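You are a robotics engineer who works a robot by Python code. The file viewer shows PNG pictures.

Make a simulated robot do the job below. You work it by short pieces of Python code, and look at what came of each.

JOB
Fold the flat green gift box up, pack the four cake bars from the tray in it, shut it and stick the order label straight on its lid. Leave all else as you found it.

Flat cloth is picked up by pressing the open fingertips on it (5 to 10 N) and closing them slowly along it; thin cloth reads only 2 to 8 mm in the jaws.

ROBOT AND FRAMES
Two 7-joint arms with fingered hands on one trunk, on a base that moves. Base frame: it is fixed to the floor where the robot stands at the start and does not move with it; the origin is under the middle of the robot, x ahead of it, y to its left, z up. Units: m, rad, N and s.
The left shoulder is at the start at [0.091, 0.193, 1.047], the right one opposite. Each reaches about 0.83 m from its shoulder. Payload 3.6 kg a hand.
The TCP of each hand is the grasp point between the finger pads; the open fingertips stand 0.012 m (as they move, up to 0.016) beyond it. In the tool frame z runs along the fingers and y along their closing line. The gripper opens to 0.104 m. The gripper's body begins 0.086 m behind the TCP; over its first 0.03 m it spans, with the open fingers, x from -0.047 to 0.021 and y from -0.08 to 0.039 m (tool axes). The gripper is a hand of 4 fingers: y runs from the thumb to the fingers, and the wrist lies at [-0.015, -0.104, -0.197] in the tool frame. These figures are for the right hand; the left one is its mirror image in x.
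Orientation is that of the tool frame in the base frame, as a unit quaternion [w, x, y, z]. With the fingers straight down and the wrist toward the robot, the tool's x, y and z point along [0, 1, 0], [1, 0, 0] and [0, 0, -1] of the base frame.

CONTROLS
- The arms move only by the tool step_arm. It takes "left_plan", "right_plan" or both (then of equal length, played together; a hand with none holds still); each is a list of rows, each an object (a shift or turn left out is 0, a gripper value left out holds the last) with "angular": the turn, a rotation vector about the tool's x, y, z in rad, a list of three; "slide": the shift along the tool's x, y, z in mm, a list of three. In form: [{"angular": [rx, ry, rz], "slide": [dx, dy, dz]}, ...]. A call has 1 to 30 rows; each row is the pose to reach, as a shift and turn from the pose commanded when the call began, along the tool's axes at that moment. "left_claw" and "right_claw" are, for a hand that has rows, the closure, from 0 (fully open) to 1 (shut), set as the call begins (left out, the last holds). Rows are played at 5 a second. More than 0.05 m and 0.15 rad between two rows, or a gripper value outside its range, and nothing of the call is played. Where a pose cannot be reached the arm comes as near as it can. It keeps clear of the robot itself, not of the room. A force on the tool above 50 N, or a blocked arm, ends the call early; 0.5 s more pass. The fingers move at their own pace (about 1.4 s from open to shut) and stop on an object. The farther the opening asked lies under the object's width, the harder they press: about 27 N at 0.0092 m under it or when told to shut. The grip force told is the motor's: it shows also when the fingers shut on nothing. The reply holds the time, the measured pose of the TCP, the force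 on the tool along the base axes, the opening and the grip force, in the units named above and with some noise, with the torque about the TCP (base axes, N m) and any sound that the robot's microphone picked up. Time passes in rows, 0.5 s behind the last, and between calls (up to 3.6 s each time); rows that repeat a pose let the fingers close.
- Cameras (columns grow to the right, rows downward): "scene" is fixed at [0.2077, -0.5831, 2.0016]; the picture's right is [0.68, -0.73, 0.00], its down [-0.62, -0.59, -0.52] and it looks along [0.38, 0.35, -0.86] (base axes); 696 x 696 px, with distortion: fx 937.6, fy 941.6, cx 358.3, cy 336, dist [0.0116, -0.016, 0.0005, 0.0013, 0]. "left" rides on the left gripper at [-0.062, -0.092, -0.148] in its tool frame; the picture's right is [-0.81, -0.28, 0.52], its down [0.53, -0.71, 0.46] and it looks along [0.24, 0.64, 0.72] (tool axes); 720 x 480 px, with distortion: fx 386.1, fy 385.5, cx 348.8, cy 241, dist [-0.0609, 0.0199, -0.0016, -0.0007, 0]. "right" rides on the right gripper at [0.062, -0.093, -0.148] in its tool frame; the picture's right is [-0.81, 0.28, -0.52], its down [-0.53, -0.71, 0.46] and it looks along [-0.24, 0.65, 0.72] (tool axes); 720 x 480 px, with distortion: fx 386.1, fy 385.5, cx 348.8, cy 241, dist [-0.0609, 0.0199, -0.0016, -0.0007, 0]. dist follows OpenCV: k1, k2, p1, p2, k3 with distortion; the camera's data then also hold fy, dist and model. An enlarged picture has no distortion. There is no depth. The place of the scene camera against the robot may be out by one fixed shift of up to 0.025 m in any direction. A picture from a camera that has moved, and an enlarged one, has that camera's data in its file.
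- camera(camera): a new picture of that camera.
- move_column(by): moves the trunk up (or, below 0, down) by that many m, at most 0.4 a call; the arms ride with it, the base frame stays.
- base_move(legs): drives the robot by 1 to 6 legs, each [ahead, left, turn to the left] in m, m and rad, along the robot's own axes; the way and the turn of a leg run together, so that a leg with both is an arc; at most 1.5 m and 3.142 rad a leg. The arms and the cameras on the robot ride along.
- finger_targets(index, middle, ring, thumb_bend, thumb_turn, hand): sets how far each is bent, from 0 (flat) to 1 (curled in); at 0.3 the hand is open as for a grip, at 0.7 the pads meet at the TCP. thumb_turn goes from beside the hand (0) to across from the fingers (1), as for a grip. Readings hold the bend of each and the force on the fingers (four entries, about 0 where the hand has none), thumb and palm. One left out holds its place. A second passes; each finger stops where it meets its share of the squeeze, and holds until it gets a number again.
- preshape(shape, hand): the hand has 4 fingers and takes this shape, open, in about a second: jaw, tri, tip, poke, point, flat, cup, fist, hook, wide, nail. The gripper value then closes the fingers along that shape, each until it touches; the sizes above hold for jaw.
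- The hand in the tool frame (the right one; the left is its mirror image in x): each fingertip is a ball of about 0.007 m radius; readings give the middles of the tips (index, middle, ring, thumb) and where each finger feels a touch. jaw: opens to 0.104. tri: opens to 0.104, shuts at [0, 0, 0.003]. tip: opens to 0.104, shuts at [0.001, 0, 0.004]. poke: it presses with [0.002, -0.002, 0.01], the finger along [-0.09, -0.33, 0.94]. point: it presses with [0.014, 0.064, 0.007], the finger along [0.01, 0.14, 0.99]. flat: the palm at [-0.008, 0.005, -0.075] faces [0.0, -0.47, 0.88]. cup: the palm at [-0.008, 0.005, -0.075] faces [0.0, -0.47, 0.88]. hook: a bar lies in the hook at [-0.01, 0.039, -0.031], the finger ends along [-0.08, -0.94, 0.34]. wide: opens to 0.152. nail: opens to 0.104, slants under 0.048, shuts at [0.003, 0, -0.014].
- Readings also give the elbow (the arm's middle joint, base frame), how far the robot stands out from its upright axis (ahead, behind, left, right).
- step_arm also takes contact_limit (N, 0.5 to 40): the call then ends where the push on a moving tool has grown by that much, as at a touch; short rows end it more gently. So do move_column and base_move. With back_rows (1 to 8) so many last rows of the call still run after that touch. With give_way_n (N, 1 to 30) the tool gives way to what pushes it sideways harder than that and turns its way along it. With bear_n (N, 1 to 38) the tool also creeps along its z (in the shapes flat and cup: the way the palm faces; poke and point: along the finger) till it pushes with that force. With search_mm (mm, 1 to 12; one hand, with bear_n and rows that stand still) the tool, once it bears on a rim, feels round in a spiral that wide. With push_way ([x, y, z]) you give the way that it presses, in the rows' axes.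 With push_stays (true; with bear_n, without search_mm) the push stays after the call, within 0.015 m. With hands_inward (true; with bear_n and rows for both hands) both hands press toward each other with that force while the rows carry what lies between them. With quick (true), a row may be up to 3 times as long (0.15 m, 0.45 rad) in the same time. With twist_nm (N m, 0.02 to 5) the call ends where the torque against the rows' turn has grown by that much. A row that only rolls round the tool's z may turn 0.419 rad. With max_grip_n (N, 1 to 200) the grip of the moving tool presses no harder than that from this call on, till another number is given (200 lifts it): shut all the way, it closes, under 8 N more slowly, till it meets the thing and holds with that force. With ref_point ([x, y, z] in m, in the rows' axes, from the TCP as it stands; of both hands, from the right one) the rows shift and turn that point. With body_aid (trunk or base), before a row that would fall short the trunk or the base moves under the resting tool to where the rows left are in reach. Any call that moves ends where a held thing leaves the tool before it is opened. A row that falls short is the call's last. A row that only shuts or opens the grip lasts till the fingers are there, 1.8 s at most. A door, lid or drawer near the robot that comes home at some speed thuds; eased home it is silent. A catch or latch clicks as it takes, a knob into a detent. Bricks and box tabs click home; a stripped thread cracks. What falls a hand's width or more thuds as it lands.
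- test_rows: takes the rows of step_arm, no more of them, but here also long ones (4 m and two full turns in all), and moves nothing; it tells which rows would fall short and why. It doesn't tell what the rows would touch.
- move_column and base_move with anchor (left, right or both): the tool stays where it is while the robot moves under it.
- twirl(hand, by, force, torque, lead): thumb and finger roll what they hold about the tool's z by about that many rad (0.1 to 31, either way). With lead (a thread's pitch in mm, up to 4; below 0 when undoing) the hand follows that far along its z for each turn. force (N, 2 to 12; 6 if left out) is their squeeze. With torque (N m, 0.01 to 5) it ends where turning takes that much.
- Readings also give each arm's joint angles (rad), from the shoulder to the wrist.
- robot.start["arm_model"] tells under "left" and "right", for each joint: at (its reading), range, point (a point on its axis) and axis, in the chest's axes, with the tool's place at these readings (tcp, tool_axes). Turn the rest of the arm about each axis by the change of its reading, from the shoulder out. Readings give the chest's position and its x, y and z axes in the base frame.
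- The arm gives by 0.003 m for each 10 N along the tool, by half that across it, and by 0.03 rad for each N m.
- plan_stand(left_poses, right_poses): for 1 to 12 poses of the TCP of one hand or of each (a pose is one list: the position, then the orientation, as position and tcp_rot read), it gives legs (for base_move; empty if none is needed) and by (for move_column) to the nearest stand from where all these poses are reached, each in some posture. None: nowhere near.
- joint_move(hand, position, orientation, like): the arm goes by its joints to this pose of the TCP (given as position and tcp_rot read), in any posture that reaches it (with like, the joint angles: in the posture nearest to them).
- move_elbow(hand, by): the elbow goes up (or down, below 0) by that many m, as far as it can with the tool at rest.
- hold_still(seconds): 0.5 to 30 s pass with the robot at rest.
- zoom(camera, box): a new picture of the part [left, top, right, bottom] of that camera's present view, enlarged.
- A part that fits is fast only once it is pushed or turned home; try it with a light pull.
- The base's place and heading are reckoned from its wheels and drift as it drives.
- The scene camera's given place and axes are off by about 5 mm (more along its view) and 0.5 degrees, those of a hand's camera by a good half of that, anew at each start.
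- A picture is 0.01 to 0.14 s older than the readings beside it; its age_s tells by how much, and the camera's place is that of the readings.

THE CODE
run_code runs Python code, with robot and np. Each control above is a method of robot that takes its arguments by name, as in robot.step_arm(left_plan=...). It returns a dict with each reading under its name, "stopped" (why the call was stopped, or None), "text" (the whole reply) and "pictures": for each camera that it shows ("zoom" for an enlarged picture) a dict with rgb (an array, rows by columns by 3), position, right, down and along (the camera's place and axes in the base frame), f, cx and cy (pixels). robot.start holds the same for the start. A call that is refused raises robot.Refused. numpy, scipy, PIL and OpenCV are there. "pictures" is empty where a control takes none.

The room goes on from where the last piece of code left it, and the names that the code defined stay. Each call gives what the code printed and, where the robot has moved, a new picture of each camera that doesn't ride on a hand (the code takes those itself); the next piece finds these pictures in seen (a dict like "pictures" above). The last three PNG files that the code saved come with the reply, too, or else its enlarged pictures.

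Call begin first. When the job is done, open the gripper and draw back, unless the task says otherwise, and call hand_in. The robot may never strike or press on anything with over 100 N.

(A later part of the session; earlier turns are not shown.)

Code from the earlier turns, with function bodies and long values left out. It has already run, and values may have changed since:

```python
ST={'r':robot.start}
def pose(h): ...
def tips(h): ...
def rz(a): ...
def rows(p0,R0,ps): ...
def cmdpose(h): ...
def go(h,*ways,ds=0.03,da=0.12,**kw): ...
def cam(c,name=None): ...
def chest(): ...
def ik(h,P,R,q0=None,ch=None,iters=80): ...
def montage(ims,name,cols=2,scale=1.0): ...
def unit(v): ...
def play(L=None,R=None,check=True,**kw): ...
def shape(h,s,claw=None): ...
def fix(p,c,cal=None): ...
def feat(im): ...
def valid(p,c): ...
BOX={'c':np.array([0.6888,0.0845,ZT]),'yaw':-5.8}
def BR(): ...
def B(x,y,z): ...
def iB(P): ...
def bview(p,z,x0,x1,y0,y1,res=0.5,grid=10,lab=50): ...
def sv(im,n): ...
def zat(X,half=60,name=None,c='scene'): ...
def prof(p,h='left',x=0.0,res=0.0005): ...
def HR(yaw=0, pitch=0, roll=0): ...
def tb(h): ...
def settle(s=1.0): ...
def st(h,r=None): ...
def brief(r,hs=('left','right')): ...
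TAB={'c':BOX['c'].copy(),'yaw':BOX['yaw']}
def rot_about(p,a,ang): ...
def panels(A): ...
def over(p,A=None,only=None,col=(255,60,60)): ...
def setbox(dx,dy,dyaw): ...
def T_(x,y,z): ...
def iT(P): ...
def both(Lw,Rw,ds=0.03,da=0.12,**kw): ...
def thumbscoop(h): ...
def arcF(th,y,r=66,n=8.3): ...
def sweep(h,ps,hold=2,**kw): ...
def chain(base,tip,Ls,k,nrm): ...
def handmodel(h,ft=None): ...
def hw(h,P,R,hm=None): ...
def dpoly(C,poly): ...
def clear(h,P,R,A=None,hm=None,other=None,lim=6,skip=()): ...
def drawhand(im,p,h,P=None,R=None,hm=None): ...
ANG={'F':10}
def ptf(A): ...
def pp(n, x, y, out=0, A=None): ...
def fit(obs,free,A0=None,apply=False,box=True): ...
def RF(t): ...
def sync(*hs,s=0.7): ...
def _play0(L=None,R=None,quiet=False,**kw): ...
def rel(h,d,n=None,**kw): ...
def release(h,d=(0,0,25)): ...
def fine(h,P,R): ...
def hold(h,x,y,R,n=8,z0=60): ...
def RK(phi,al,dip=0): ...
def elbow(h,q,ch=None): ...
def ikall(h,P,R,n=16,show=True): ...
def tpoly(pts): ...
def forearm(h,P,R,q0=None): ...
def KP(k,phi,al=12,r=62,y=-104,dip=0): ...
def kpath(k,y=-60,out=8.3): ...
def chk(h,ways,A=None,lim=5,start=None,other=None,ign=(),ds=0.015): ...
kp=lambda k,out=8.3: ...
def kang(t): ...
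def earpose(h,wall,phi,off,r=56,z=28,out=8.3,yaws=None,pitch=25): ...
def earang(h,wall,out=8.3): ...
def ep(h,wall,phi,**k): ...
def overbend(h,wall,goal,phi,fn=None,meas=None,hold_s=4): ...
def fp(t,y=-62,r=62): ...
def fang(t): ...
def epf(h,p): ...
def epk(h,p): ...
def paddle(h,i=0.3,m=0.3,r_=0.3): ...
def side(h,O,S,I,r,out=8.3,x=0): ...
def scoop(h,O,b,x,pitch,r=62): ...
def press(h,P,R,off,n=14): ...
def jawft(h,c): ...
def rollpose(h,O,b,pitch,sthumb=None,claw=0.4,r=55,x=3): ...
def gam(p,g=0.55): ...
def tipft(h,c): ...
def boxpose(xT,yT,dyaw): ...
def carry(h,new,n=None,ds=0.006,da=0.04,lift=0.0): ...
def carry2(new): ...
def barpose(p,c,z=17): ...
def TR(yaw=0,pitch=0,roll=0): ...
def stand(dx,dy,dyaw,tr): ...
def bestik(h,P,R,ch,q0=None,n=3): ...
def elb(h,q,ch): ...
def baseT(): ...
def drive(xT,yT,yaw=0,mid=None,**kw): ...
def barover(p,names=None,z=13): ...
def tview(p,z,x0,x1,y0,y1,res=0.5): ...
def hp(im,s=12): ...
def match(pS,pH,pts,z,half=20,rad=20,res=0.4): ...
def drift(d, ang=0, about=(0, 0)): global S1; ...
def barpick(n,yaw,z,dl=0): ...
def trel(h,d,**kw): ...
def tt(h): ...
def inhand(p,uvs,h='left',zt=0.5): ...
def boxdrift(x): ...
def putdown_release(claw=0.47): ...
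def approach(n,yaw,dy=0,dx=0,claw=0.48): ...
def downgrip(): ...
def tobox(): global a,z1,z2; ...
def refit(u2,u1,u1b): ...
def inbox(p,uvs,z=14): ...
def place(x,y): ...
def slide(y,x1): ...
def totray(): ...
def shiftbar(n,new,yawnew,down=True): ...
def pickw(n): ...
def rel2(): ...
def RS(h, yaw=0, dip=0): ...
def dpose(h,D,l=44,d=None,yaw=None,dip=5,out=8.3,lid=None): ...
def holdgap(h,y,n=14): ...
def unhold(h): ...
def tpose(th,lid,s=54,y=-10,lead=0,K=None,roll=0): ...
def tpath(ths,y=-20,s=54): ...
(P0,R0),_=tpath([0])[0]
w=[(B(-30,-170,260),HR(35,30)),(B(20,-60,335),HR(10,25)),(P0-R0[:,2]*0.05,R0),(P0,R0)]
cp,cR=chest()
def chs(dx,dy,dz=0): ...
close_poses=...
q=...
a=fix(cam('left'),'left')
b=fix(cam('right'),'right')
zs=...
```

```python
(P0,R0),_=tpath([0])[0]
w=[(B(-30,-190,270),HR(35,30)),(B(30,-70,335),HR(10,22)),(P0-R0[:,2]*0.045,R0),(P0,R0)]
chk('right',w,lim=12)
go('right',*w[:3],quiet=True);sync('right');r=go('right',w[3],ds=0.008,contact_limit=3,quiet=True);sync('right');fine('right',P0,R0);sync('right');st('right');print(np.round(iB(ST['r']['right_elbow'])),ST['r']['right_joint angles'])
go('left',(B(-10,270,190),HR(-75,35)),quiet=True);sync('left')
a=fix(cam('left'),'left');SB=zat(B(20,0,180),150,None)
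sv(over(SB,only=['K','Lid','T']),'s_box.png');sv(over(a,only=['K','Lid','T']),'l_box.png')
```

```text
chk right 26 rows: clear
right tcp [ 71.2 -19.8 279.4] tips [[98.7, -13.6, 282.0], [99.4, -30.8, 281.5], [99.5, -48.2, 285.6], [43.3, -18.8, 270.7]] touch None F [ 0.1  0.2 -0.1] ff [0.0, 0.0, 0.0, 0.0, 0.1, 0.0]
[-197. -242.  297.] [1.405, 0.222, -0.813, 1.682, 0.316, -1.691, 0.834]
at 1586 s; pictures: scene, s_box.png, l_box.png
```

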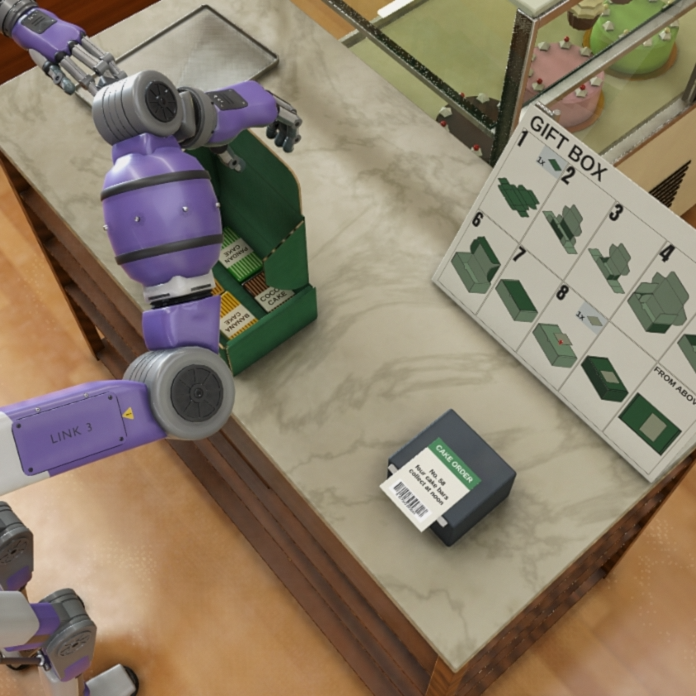

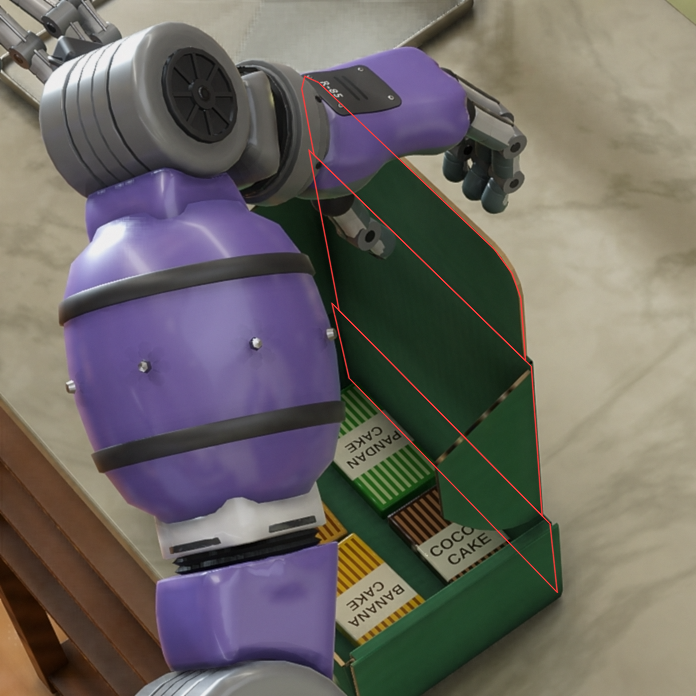

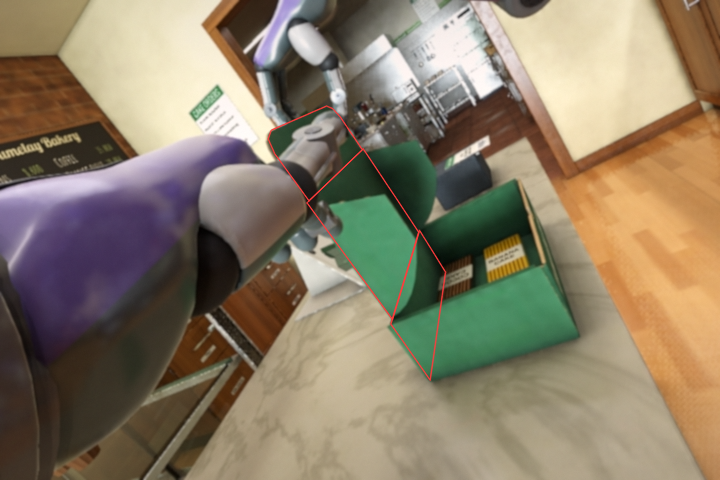

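```python
shape('left','jaw',0.0)
go('left',(B(10,270,190),HR(-72,38)),quiet=True);sync('left')
r=play(R=[cmdpose('right')]*9,right_claw=1.0,max_grip_n=20,check=False);r=settle(0.7);st('right');print(r['right_opening'])
path=tpath([4,8,12,16,20,25])
r=go('right',*[p for p,A in path],ds=0.004,da=0.05,contact_limit=14);settle(0.7);st('right');A=path[-1][1]
a=fix(cam('left'),'left');SB=zat(B(20,0,180),150,None)
sv(over(SB,A,only=['K','Lid','T','base']),'s_box.png');sv(over(a,A,only=['K','Lid','T','base']),'l_box.png')
```

```text
left jaw [[-0.0065, 0.0563, 0.0032], [0.0109, 0.0585, 0.0042], [0.0284, 0.0592, 0.0], [-0.0012, -0.0601, 0.0015]] [0.31, 0.3, 0.3, 0.33, 0.97]
right tcp [ 71.6 -19.5 278.9] tips [[77.8, -12.7, 276.9], [78.3, -30.4, 275.3], [77.7, -46.5, 280.3], [65.9, -20.2, 274.8]] touch [[73.8, -12.5, 276.2], [74.3, -30.8, 275.2], [73.9, -47.1, 280.0], [71.0, -19.8, 274.8]] F [-0.2 -0.1  0.2] ff [10.1, 7.4, 2.7, 0.1, 20.4, 0.1]
   t 1593.7 stopped: None 
right tcp [ 71.7 -19.8 280. ] tips [[77.9, -13.0, 278.0], [78.3, -30.5, 277.1], [77.8, -46.8, 281.4], [66.0, -20.4, 275.9]] touch [[73.6, -12.5, 277.5], [73.8, -30.7, 277.7], [74.2, -46.9, 281.4], [70.8, -19.5, 276.9]] F [-0.1 -1.1  0.2] ff [9.7, 8.9, 2.5, 0.1, 21.2, 0.0]
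0.0
right tcp [ 25.3 -19.5 274.1] tips [[33.4, -16.2, 275.4], [32.6, -28.2, 275.1], [29.2, -47.4, 279.4], [22.3, -20.2, 267.8]] touch [[28.6, -15.9, 275.0], [27.8, -27.3, 274.1], [24.7, -46.0, 277.1], [27.2, -19.1, 268.4]] F [ 0.2 -1.2  2.4] ff [9.6, 12.6, 2.5, 0.0, 23.9, 0.0]
   t 1598.6 stopped: None 
right tcp [ 24.6 -19.1 273.9] tips [[32.6, -15.8, 275.2], [31.6, -30.2, 274.8], [28.5, -47.0, 279.2], [21.6, -19.8, 267.6]] touch [[28.6, -15.6, 274.9], [27.3, -30.2, 273.9], [25.0, -45.8, 276.5], [26.2, -20.4, 269.5]] F [-0.4 -0.6  2.4] ff [10.4, 10.3, 2.9, 0.0, 23.3, 0.0]
at 1601 s; pictures: scene, s_box.png, l_box.png
```

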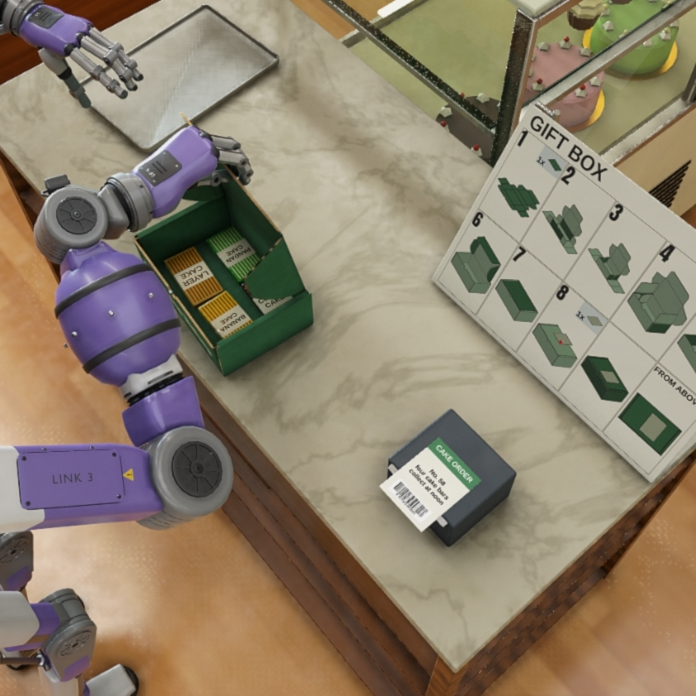

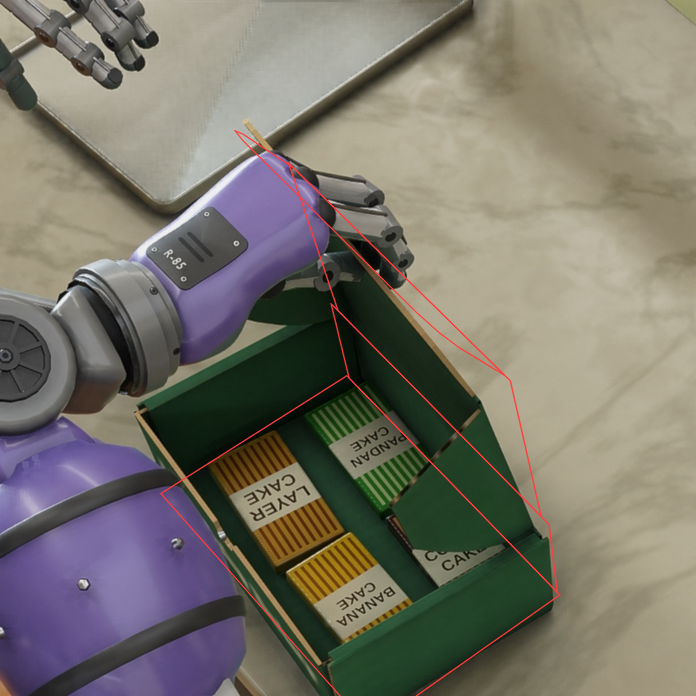

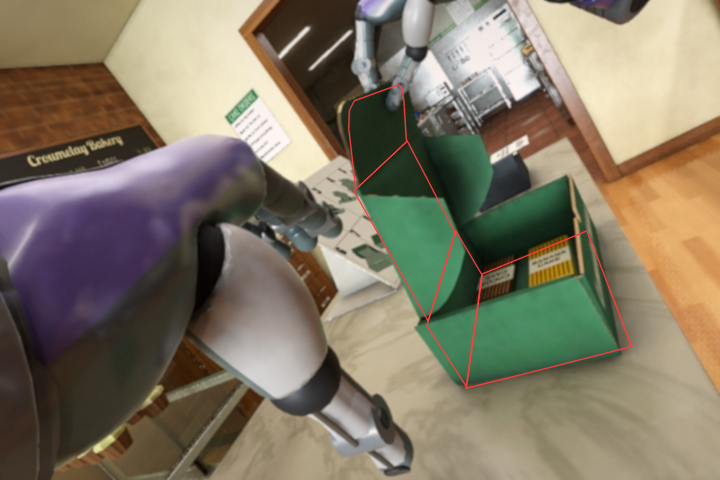

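```python
z1=zat(B(60,60,240),90,None,c='left');z2=zat(B(0,110,40),130,None,c='left');z3=zat(B(0,-90,90),75,None)
montage([z1,z2,z3],'z.png')
```

```text
at 1605 s; pictures: z.png
```

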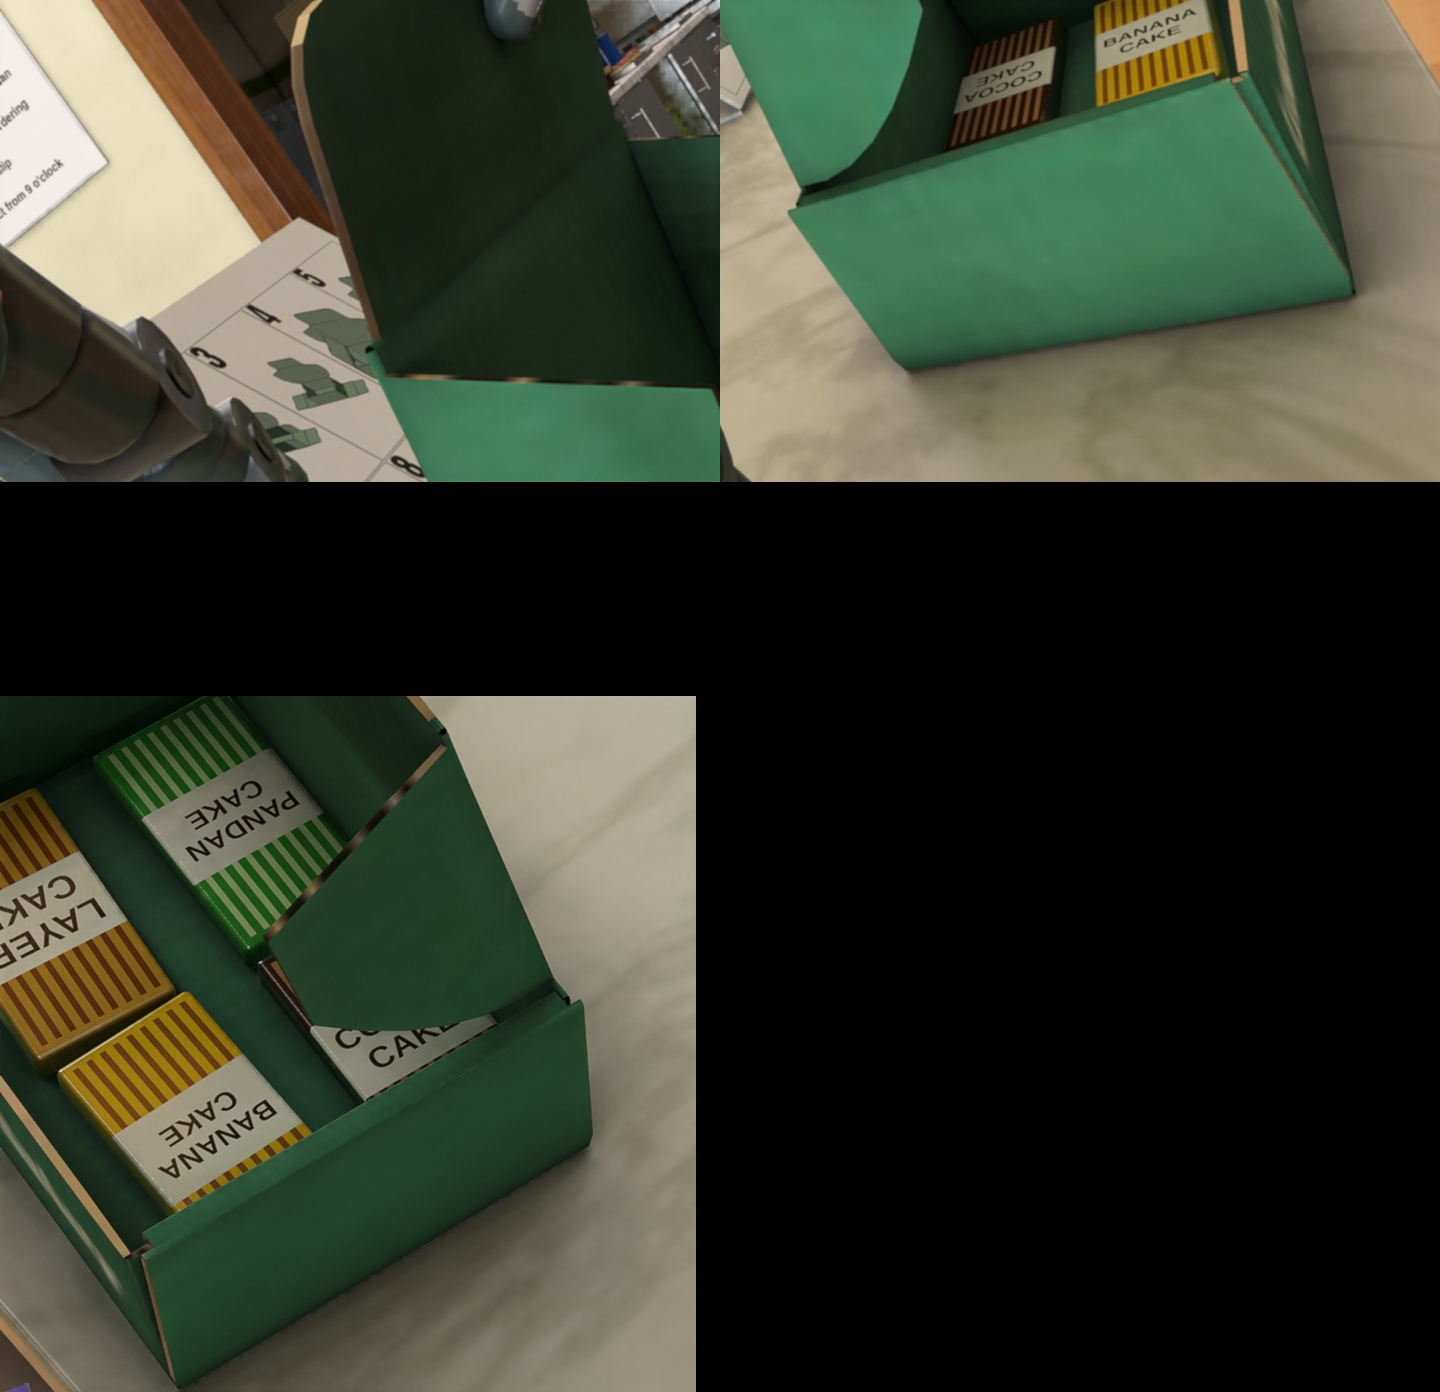

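```python
x=fit([(z2,(633,294),'base',-74.5,113),(z2,(190,371),'base',73.5,113),(z2,(524,66),'F',-151.5,108.25),(z2,(82,190),'K',152,109.5),(z1,(371,350),'Lid',295,102),(z1,(297,48),'T',347,97),(z1,(712,390),'Dl',265,170),(z3,(443,36),'Lid',295,-102),(z3,(567,304),'K',152,-109.5),(z3,(179,691),'base',-74.5,-113),(z3,(590,448),'base',73.5,-113),(z3,(127,557),'F',-151.5,-108.25),(z3,(267,240),'Dr',265,-170)],['F','K','Lid','T','Dl','Dr'],A0=A,apply=True)
print(np.round(iT(BOX['c']),1),BOX['yaw']-TAB['yaw'])
def intuck(h='right'):
    T=np.linalg.inv(ptf(ANG)['T']);return np.round([(T@np.r_[t,1])[:3]-[295,0,1.25] for t in iB(tips(h))],1).tolist()
print(intuck())
```

```text
box [-0.7  1.1 -4.6] {'F': 86.8, 'K': 92.8, 'Lid': 7.3, 'T': 9.5, 'Dl': 84.5, 'Dr': 90.3} res mm [ 2.1 -0.5 -1.2 -0.4  1.   1.   1.5  5.   1.7 -0.3  3.8 12.5  0.2  0.1  1.1  1.8 -1.2  1.4  0.7  0.4 -0.1 -0.1  1.2  0.3 -0.5  0.4]
[-61.6  -0.    0. ] -4.902724253656791
[[55.0, -14.1, -8.8], [54.6, -28.6, -8.7], [59.2, -45.6, -8.6], [51.4, -19.0, 3.9]]
at 1605 s; pictures: none, as the robot has not moved
```

```python
P,R=cmdpose('right');print(np.round(iB(P),1),np.round(BR().T@R,2).tolist())
YAWH=4.6
def tpose2(th,lid,K,lead,s=54,y=-21,yawh=None):
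    A=dict(ANG,T=th,Lid=lid,K=K)
    P=B(*pp('T',295+s,y,0,A));pitch=K-90+lid+th+lead
    R=HR(YAWH if yawh is None else yawh,pitch);return (P-R[:,2]*0.0035,R),A
path=[tpose2(th,lid,92.6,lead) for th,lid,lead in((26,3.8,11),(30,3.8,9),(35,3.8,7),(40,3.8,5),(48,3.8,2))]
print([np.round(iB(p[0]),1).tolist() for p,A in path])
r=go('right',*[p for p,A in path],ds=0.003,da=0.05,contact_limit=14);settle(0.7);st('right');A=path[-1][1]
a=fix(cam('left'),'left');SB=zat(B(20,0,140),130,None)
sv(over(SB,A,only=['K','Lid','T','base']),'s_box.png');sv(over(a,A,only=['K','Lid','T','base']),'l_box.png')
```

```text
[ 29.6 -18.8 271.2] [[-0.08, 0.75, 0.65], [1.0, 0.06, 0.05], [-0.0, 0.66, -0.75]]
[[22.7, -21.2, 269.9], [19.5, -21.2, 267.7], [15.7, -21.2, 264.6], [12.2, -21.2, 261.2], [7.2, -21.2, 255.1]]
  off right [-5.4  2.7  5.2] ang 0.7
right tcp [  1.8 -18.6 260.3] tips [[8.2, -12.5, 264.4], [8.0, -29.0, 263.1], [6.9, -45.1, 266.1], [0.7, -18.1, 253.4]] touch [[5.0, -11.0, 261.7], [6.0, -28.0, 261.0], [3.1, -45.3, 262.5], [5.2, -18.6, 255.8]] F [-3.9  0.8 10.8] ff [11.2, 12.1, 2.3, 0.1, 22.4, 0.1]
   t 1610.2 stopped: None 
right tcp [  1.9 -18.7 260.3] tips [[8.3, -12.6, 264.4], [8.1, -29.1, 263.1], [7.0, -45.2, 266.1], [0.9, -18.2, 253.4]] touch [[4.8, -12.5, 261.8], [5.3, -28.4, 261.3], [3.9, -45.2, 262.5], [5.2, -18.3, 256.7]] F [-3.3  1.8  9.7] ff [11.0, 12.1, 2.1, 0.0, 22.2, 0.1]
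at 1612 s; pictures: scene, s_box.png, l_box.png
```

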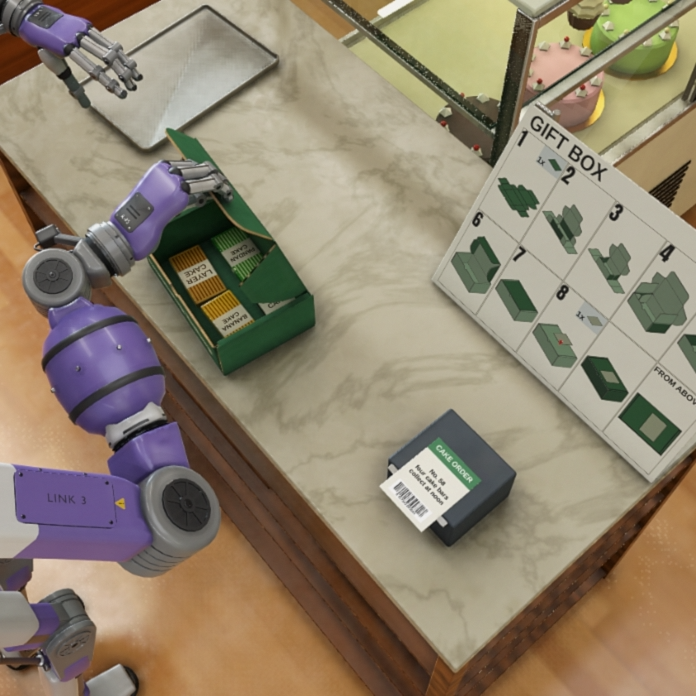

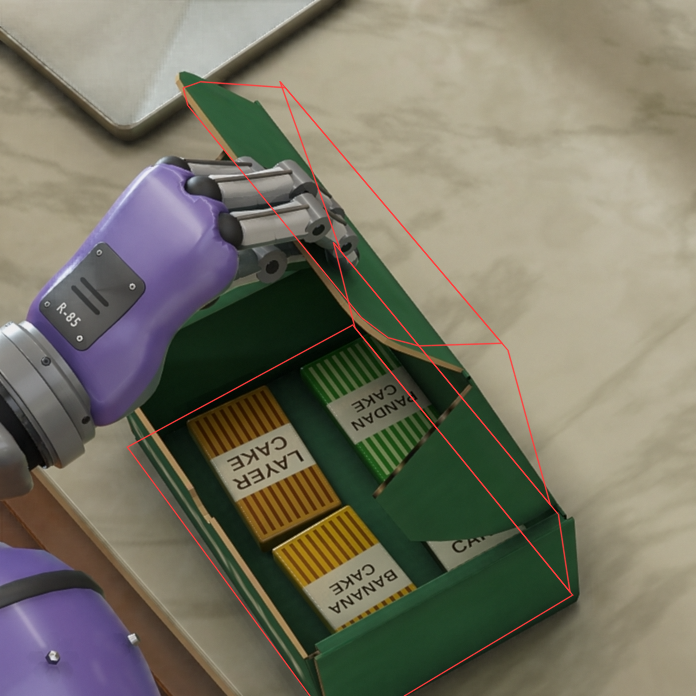

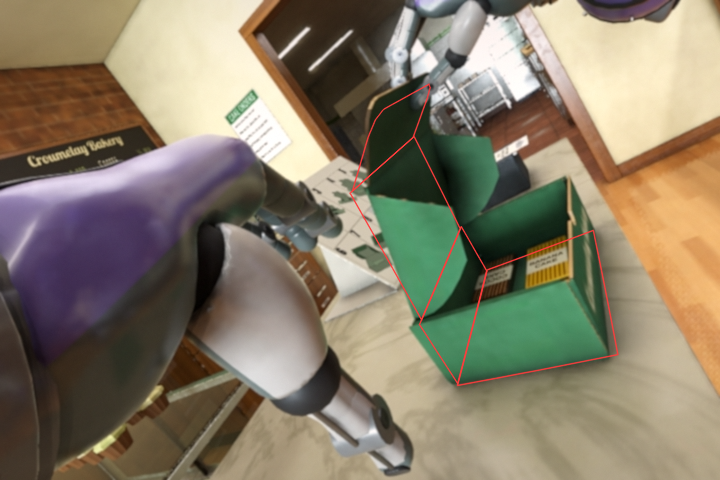

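```python
z1=zat(B(30,60,240),110,None,c='left');z2=zat(B(0,110,40),130,None,c='left')
montage([z1,z2],'z.png',cols=1)
print(ST['r']['right_ft_torque'])
```

```text
[-0.12, 0.08, 0.04]
at 1616 s; pictures: z.png
```

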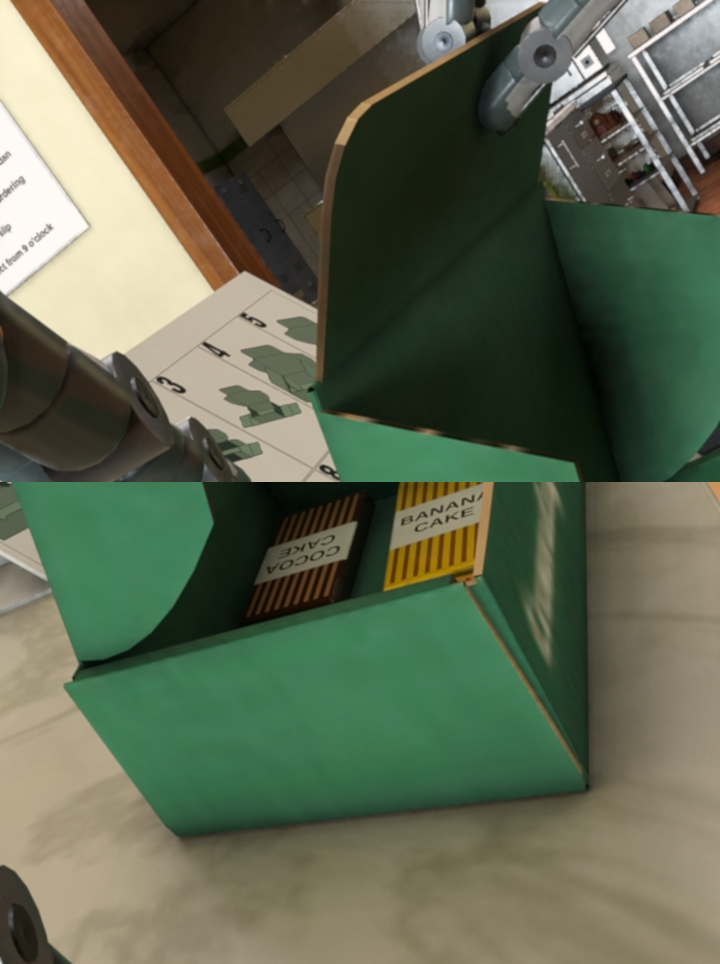

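```python
x=fit([(z2,(587,305),'base',-74.5,113),(z2,(180,354),'base',73.5,113),(z2,(477,93),'F',-151.5,108.25),(z2,(78,186),'K',152,109.5),(z1,(311,390),'Lid',295,102),(z1,(337,145),'T',352,97),(z1,(576,462),'Dl',265,170),(SB,(470,378),'Lid',295,-102),(SB,(564,516),'K',152,-109.5),(SB,(579,597),'base',73.5,-113),(SB,(259,101),'Lid',295,102),(SB,(375,495),'Dr',265,-170)],['F','K','Lid','T','Dl','Dr'],A0=dict(A,T=25,Lid=12),apply=True)
print(np.round(iT(BOX['c']),1),BOX['yaw']-TAB['yaw']);print(intuck())
montage([over(z1,only=['T','Lid','Dl','Dr']),over(SB,only=['T','Lid','Dl','Dr','base'])],'z.png')
```

```text
box [10.6 -0.1 -3.4] {'F': 89.0, 'K': 94.2, 'Lid': 12.6, 'T': 23.7, 'Dl': 82.6, 'Dr': 89.1} res mm [ 3.5 -0.1 -0.8  2.  -0.1 -0.3  2.4  4.6  1.9 -1.5 -0.9  6.1 -0.1 -0.1 -0.7  2.   0.7  0.9  2.4 -0.1  2.4 -0.3 -1.2  0.8]
[-51.  -1.   0.] -8.275143703100534
[[54.7, -12.6, -9.8], [53.2, -29.1, -9.6], [55.6, -45.2, -11.4], [50.9, -18.6, 2.7]]
at 1616 s; pictures: z.png
```

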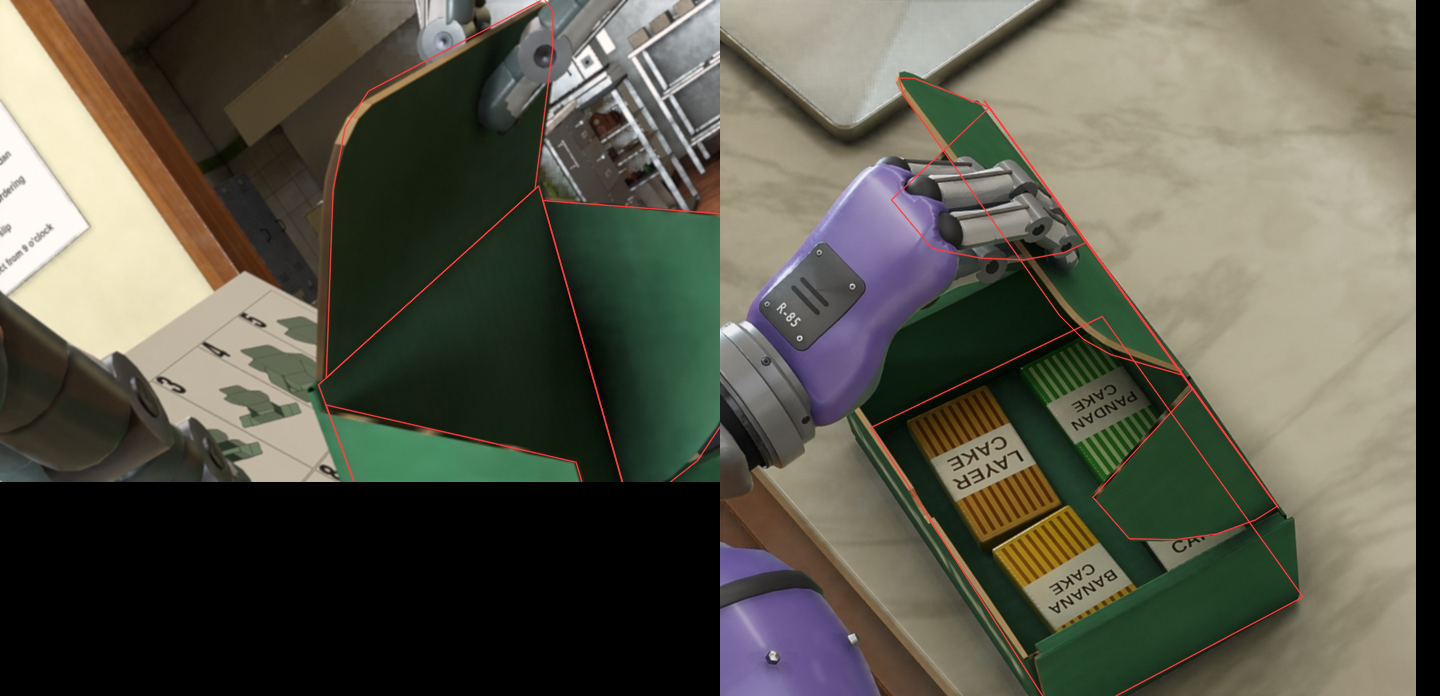

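```python
print(np.round(iB(cmdpose('right')[0]),1),np.round(iB(pose('right')[0]),1))
path=[tpose2(th,lid,93,lead,y=-19,yawh=yh) for th,lid,lead,yh in((50,6,0,8),(56,4,-1,7),(64,3,-3,6))]
print([np.round(iB(p[0]),1).tolist() for p,A in path])
r=go('right',*[p for p,A in path],ds=0.003,da=0.04,contact_limit=10);settle(0.7);st('right');A=path[-1][1];print(ST['r']['right_ft_torque'])
a=fix(cam('left'),'left');SB=zat(B(20,0,140),130,None)
sv(over(SB,A,only=['K','Lid','T','base']),'s_box.png');sv(over(a,A,only=['K','Lid','T','base']),'l_box.png')
```

```text
[ -2.2 -21.3 255.1] [ -7.6 -19.  260.3]
[[-2.2, -19.4, 250.5], [0.8, -19.4, 247.7], [0.5, -19.3, 241.7]]
  off right [-5.1 -1.2  3.2] ang 0.9
right tcp [ -4.6 -20.5 244.9] tips [[-0.1, -16.0, 249.0], [1.7, -32.1, 249.0], [-1.0, -47.7, 250.0], [-3.5, -21.8, 237.4]] touch [[-2.0, -14.9, 244.9], [-2.2, -31.4, 243.7], [-2.5, -46.7, 244.6], [-3.1, -20.9, 242.0]] F [-2.3  1.   8.2] ff [9.7, 12.9, 1.9, 0.1, 19.4, 0.1]
   t 1620.0 stopped: None 
right tcp [ -4.5 -20.5 244.5] tips [[-0.0, -15.9, 248.6], [1.8, -32.0, 248.6], [0.4, -48.8, 249.9], [-3.4, -21.7, 237.0]] touch [[-2.0, -14.6, 244.4], [-0.9, -31.6, 244.0], [-2.6, -47.8, 244.1], [-2.7, -21.2, 241.7]] F [-2.3  0.6  6. ] ff [9.6, 12.8, 1.1, 0.1, 19.0, 0.0]
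[-0.13, 0.02, 0.0]
at 1622 s; pictures: scene, s_box.png, l_box.png
```

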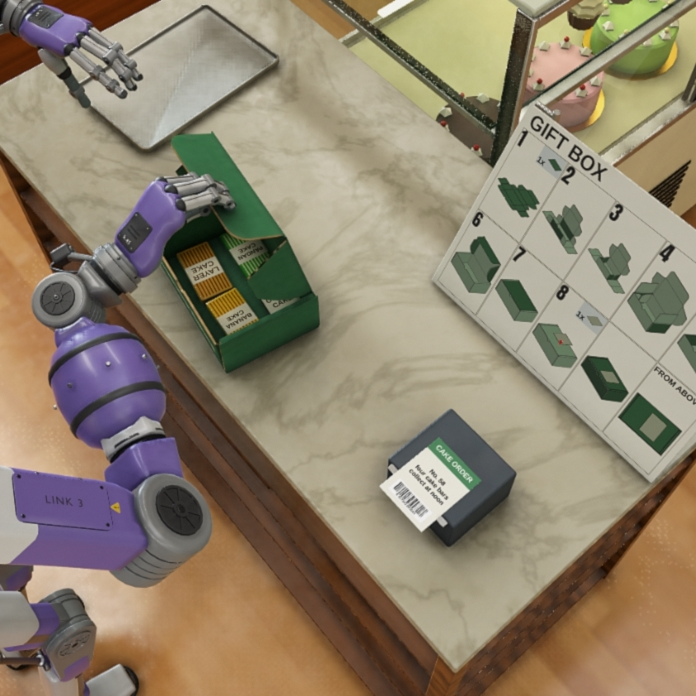

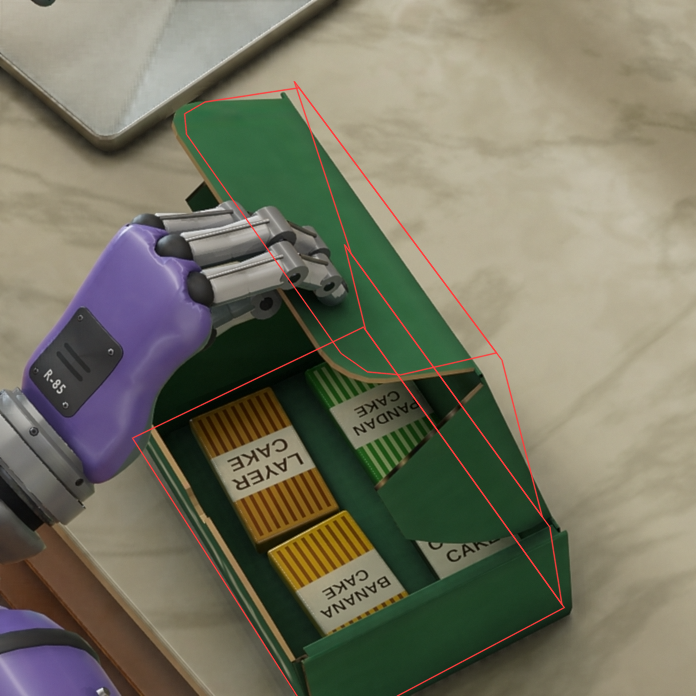

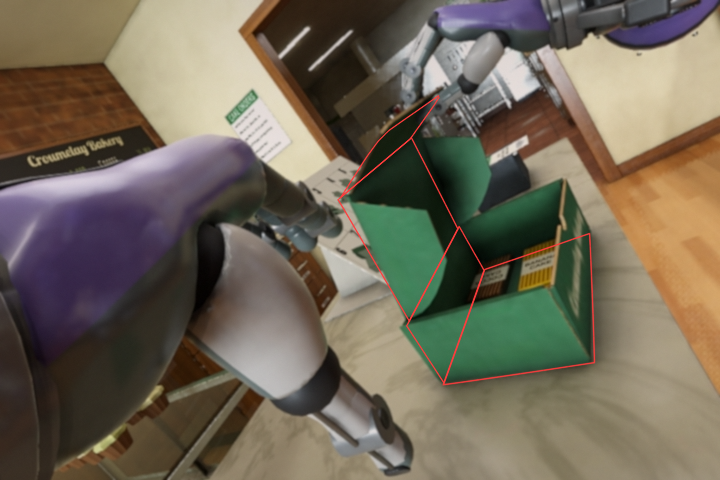

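```python
x=fit([(a,(592,358),'base',-74.5,113),(a,(443,383),'base',73.5,113),(a,(548,285),'F',-151.5,108.25),(a,(347,200),'Lid',295,102),(a,(427,210),'Dl',265,170),(SB,(479,373),'Lid',295,-102),(SB,(556,525),'K',152,-109.5),(SB,(570,608),'base',73.5,-113),(SB,(284,94),'Lid',295,102),(SB,(377,489),'Dr',265,-170),(SB,(378,381),'T',352,-97),(SB,(294,660),'F',-151.5,-108.25)],['F','K','Lid','T','Dl','Dr'],A0=dict(A,T=52,Lid=8),apply=True)
print(np.round(iT(BOX['c']),1),BOX['yaw']-TAB['yaw']);print(intuck());print(np.round(iB(cmdpose('right')[0]),1),np.round(iB(pose('right')[0]),1))
y0=iB(cmdpose('right')[0])[1]
path=[tpose2(th,lid,93,lead,y=y0,s=53,yawh=yh) for th,lid,lead,yh in((70,3,-3,6),(80,3,-6,5),(92,3,-10,4))]
print([np.round(iB(p[0]),1).tolist() for p,A in path])
for (P,R),A in path[-1:]+[tpose2(104,3,93,-14,y=y0,s=53,yawh=4)]: print([c for c in clear('right',P,R,A,lim=30) if c[1]!='T'],forearm('right',P,R))
```

```text
box [ 0.9 -1.4 -0.6] {'F': 88.6, 'K': 89.6, 'Lid': 12.6, 'T': 50.0, 'Dl': 90.5, 'Dr': 88.9} res mm [-0.1  2.8 -2.2 -0.2  1.8 -0.3 -0.3 -3.3 -1.  -0.7  1.9  1.4  1.4  0.6 -2.   1.5 -1.7 -0.1  0.7 -0.5 -1.  -0.5  1.3 -1.5]
[-50.3  -2.6   0. ] -8.922911723858972
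[[52.8, -14.5, -5.1], [51.0, -30.6, -6.0], [52.7, -47.4, -6.6], [50.3, -20.4, 6.8]]
[ -0.2 -17.9 241.7] [ -5.2 -19.1 244.5]
[[-0.3, -18.3, 235.7], [-1.9, -18.2, 226.2], [-1.5, -18.1, 214.6]]
[] ('ik 0.000 m 0.70', {}, 'elbow', array([-311., -313.,  149.]))
[] ('ik 0.000 m 0.62', {}, 'elbow', array([-297., -301.,  155.]))
at 1622 s; pictures: none, as the robot has not moved
```

```python
r=go('right',*[p for p,A in path],ds=0.003,da=0.04,contact_limit=8);settle(0.5);st('right');A=path[-1][1];print(ST['r']['right_ft_torque'])
a=fix(cam('left'),'left');SB=zat(B(20,0,140),130,None)
sv(over(SB,A,only=['K','Lid','T','base']),'s_box.png');sv(over(a,A,only=['K','Lid','T','base']),'l_box.png')
```

```text
right tcp [ -3.4 -19.2 216.2] tips [[-0.3, -13.6, 219.7], [-0.4, -28.0, 220.1], [-1.4, -47.2, 221.5], [0.4, -19.5, 208.4]] touch [[-0.9, -14.4, 215.8], [0.4, -27.8, 216.4], [-0.9, -46.4, 216.0], [0.4, -19.2, 213.2]] F [-1.7 -2.4  3.7] ff [9.2, 11.5, 1.8, 0.0, 17.9, 0.0]
   t 1627.5 stopped: None 
right tcp [ -2.9 -19.2 216.1] tips [[-0.8, -12.9, 221.4], [1.2, -27.7, 220.6], [-0.9, -47.2, 221.5], [0.8, -18.2, 209.1]] touch [[0.3, -12.7, 215.6], [1.5, -27.3, 215.7], [-0.2, -47.5, 216.5], [-0.1, -19.8, 213.0]] F [-1.3 -1.7  3.3] ff [6.4, 12.7, 2.1, 0.1, 17.8, 0.0]
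[-0.13, 0.01, -0.02]
at 1630 s; pictures: scene, s_box.png, l_box.png
```

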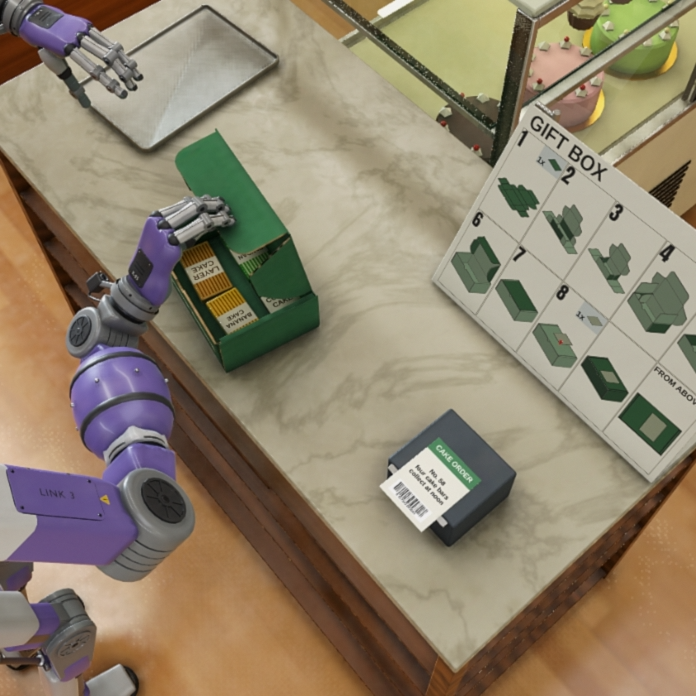

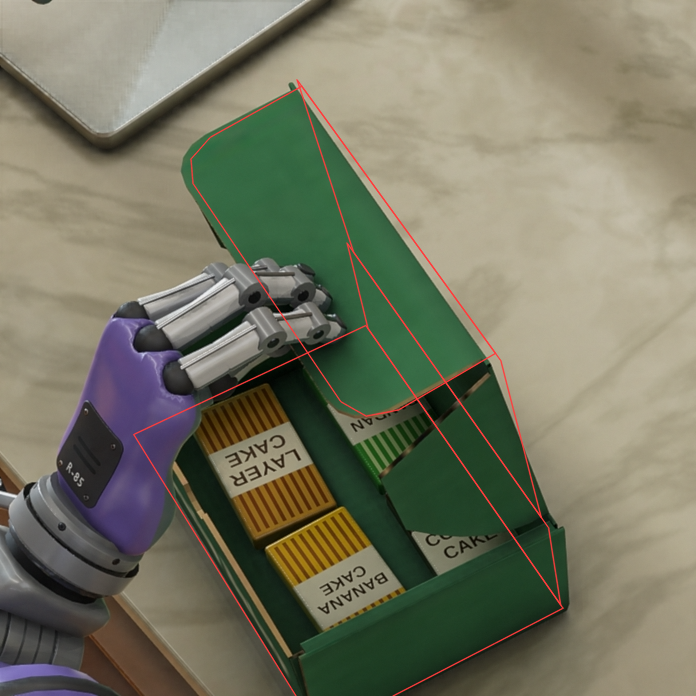

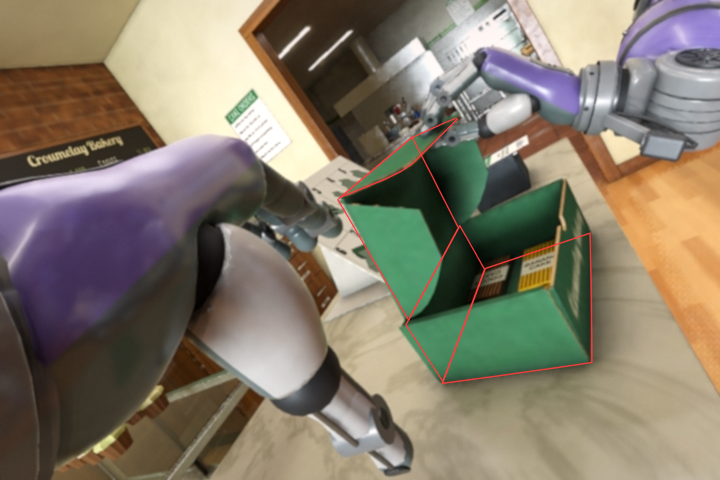

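```python
path=[tpose2(th,lid,93,lead,y=y0,s=53,yawh=4) for th,lid,lead in((80,2,-6),(68,1,-3))]
r=go('right',*[p for p,A in path],ds=0.005,da=0.06,quiet=True);st('right')
r=play(R=[cmdpose('right')]*6,right_claw=0.55,check=False,quiet=True);sync('right')
P,R=cmdpose('right');go('right',(P-R[:,2]*0.055,R),ds=0.01,quiet=True)
go('right',(B(-90,-150,290),HR(35,40)),quiet=True);sync()
ANG.update(T=63,Lid=2,K=92,Dl=89.5,Dr=89)
a=fix(cam('left'),'left');b=fix(cam('right'),'right');SB=zat(B(20,0,140),130,None)
sv(over(SB,only=['K','Lid','T','base','F']),'s_box.png');montage([over(p,only=['K','Lid','T','base','F']) for p in(a,b)],'hands.png')
```

```text
right tcp [  3.2 -20.1 240.4] tips [[6.8, -13.7, 244.6], [8.6, -32.4, 244.0], [6.9, -47.9, 245.6], [4.3, -19.4, 232.5]] touch [[6.8, -12.6, 239.0], [7.4, -32.5, 238.9], [3.6, -47.3, 239.5], [5.0, -20.6, 237.7]] F [-0.1  1.1  0.9] ff [8.7, 8.2, 1.0, 0.1, 17.7, 0.0]
Traceback (most recent call last):
  File "code192", line 6, in <module>
    go('right',(B(-90,-150,290),HR(35,40)),quiet=True);sync()
    ~~^^^^^^^^^^^^^^^^^^^^^^^^^^^^^^^^^^^^^^^^^^^^^^^^
  File "code6", line 62, in go
    return play(**{h[0].upper():ps},**kw)
  File "code13", line 10, in play
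    if 'every row is in reach' not in t: raise Short(t)
                                         ^^^^^^^^^^^^^^
Short: right hand would fall short: row 4, 5, 6, 7 (row 4: joint 4 at its end (1 is at the shoulder); short by 0.011 m and 0.052 rad; the last pose is in reach with the trunk moved by 0.05 m; with body_aid the robot looks for a place from which the rows are in reach)
right fingertips at the last pose, as now bent (base frame): [[0.518, -0.033, 1.147], [0.524, -0.049, 1.147], [0.527, -0.066, 1.15], [0.475, -0.053, 1.108]]
at 1641 s; pictures: scene
```

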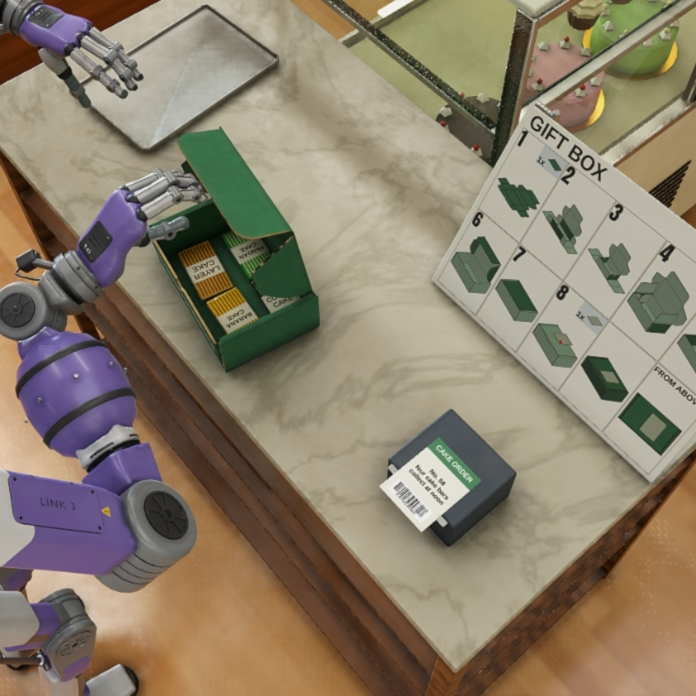

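```python
sync()
ANG.update(T=63,Lid=2,K=92,Dl=89.5,Dr=89)
a=fix(cam('left'),'left');SB=zat(B(20,0,140),130,None)
z1=zat(B(30,60,220),120,None,c='left');z2=zat(B(0,110,40),130,None,c='left')
sv(over(SB,only=['K','Lid','T','base','F']),'s_box.png');montage([over(p,only=['T']) for p in(z1,z2)],'z.png',cols=1)
```

```text
at 1646 s; pictures: scene, s_box.png, z.png
```

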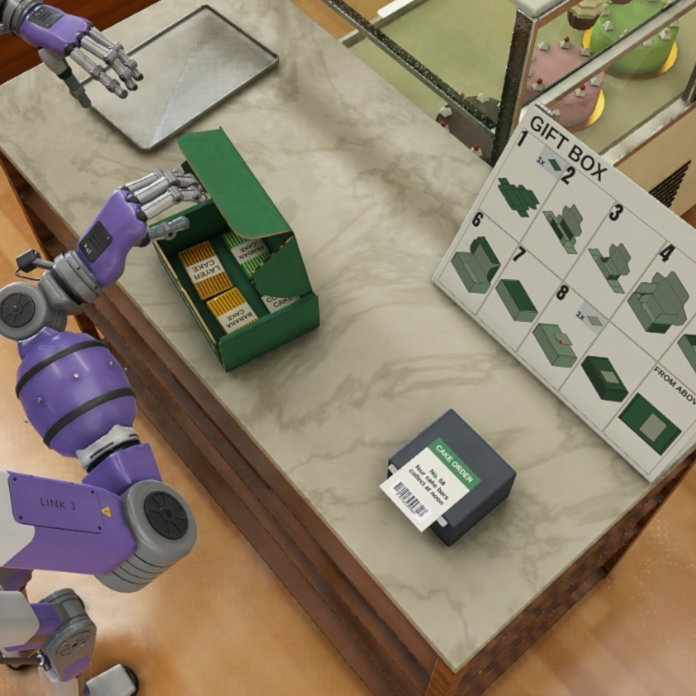

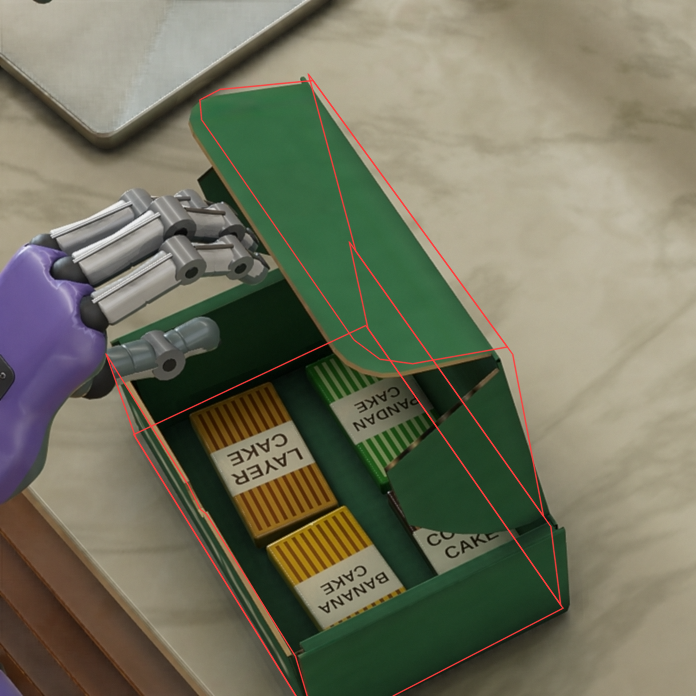

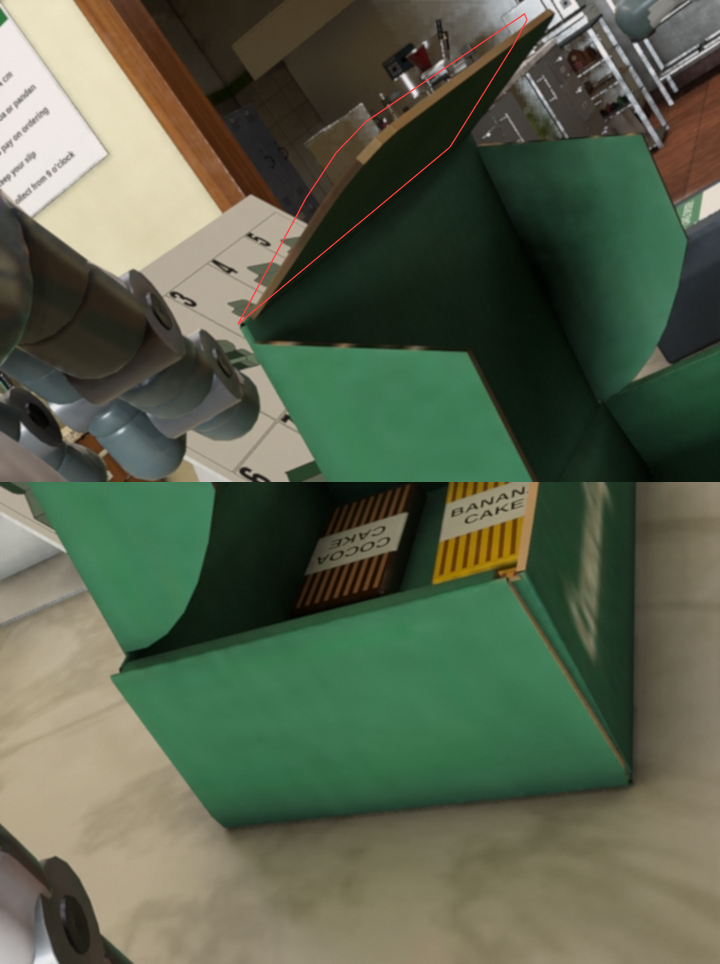

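```python
w=[(B(-55,-90,250),HR(15,62)),(B(-45,-190,220),HR(45,45)),(B(-20,-250,190),HR(70,33))]
chk('right',w,lim=12)
go('right',*w,right_claw=0.0,quiet=True);sync()
z1=zat(B(30,60,220),120,None,c='left');z2=zat(B(0,110,40),130,None,c='left')
z3=zat(B(30,-60,220),120,None,c='right');z4=zat(B(0,-110,40),130,None,c='right')
montage([z1,z3,z2,z4],'z.png',cols=2)
```

```text
chk right 17 rows: clear
at 1658 s; pictures: scene, z.png
```

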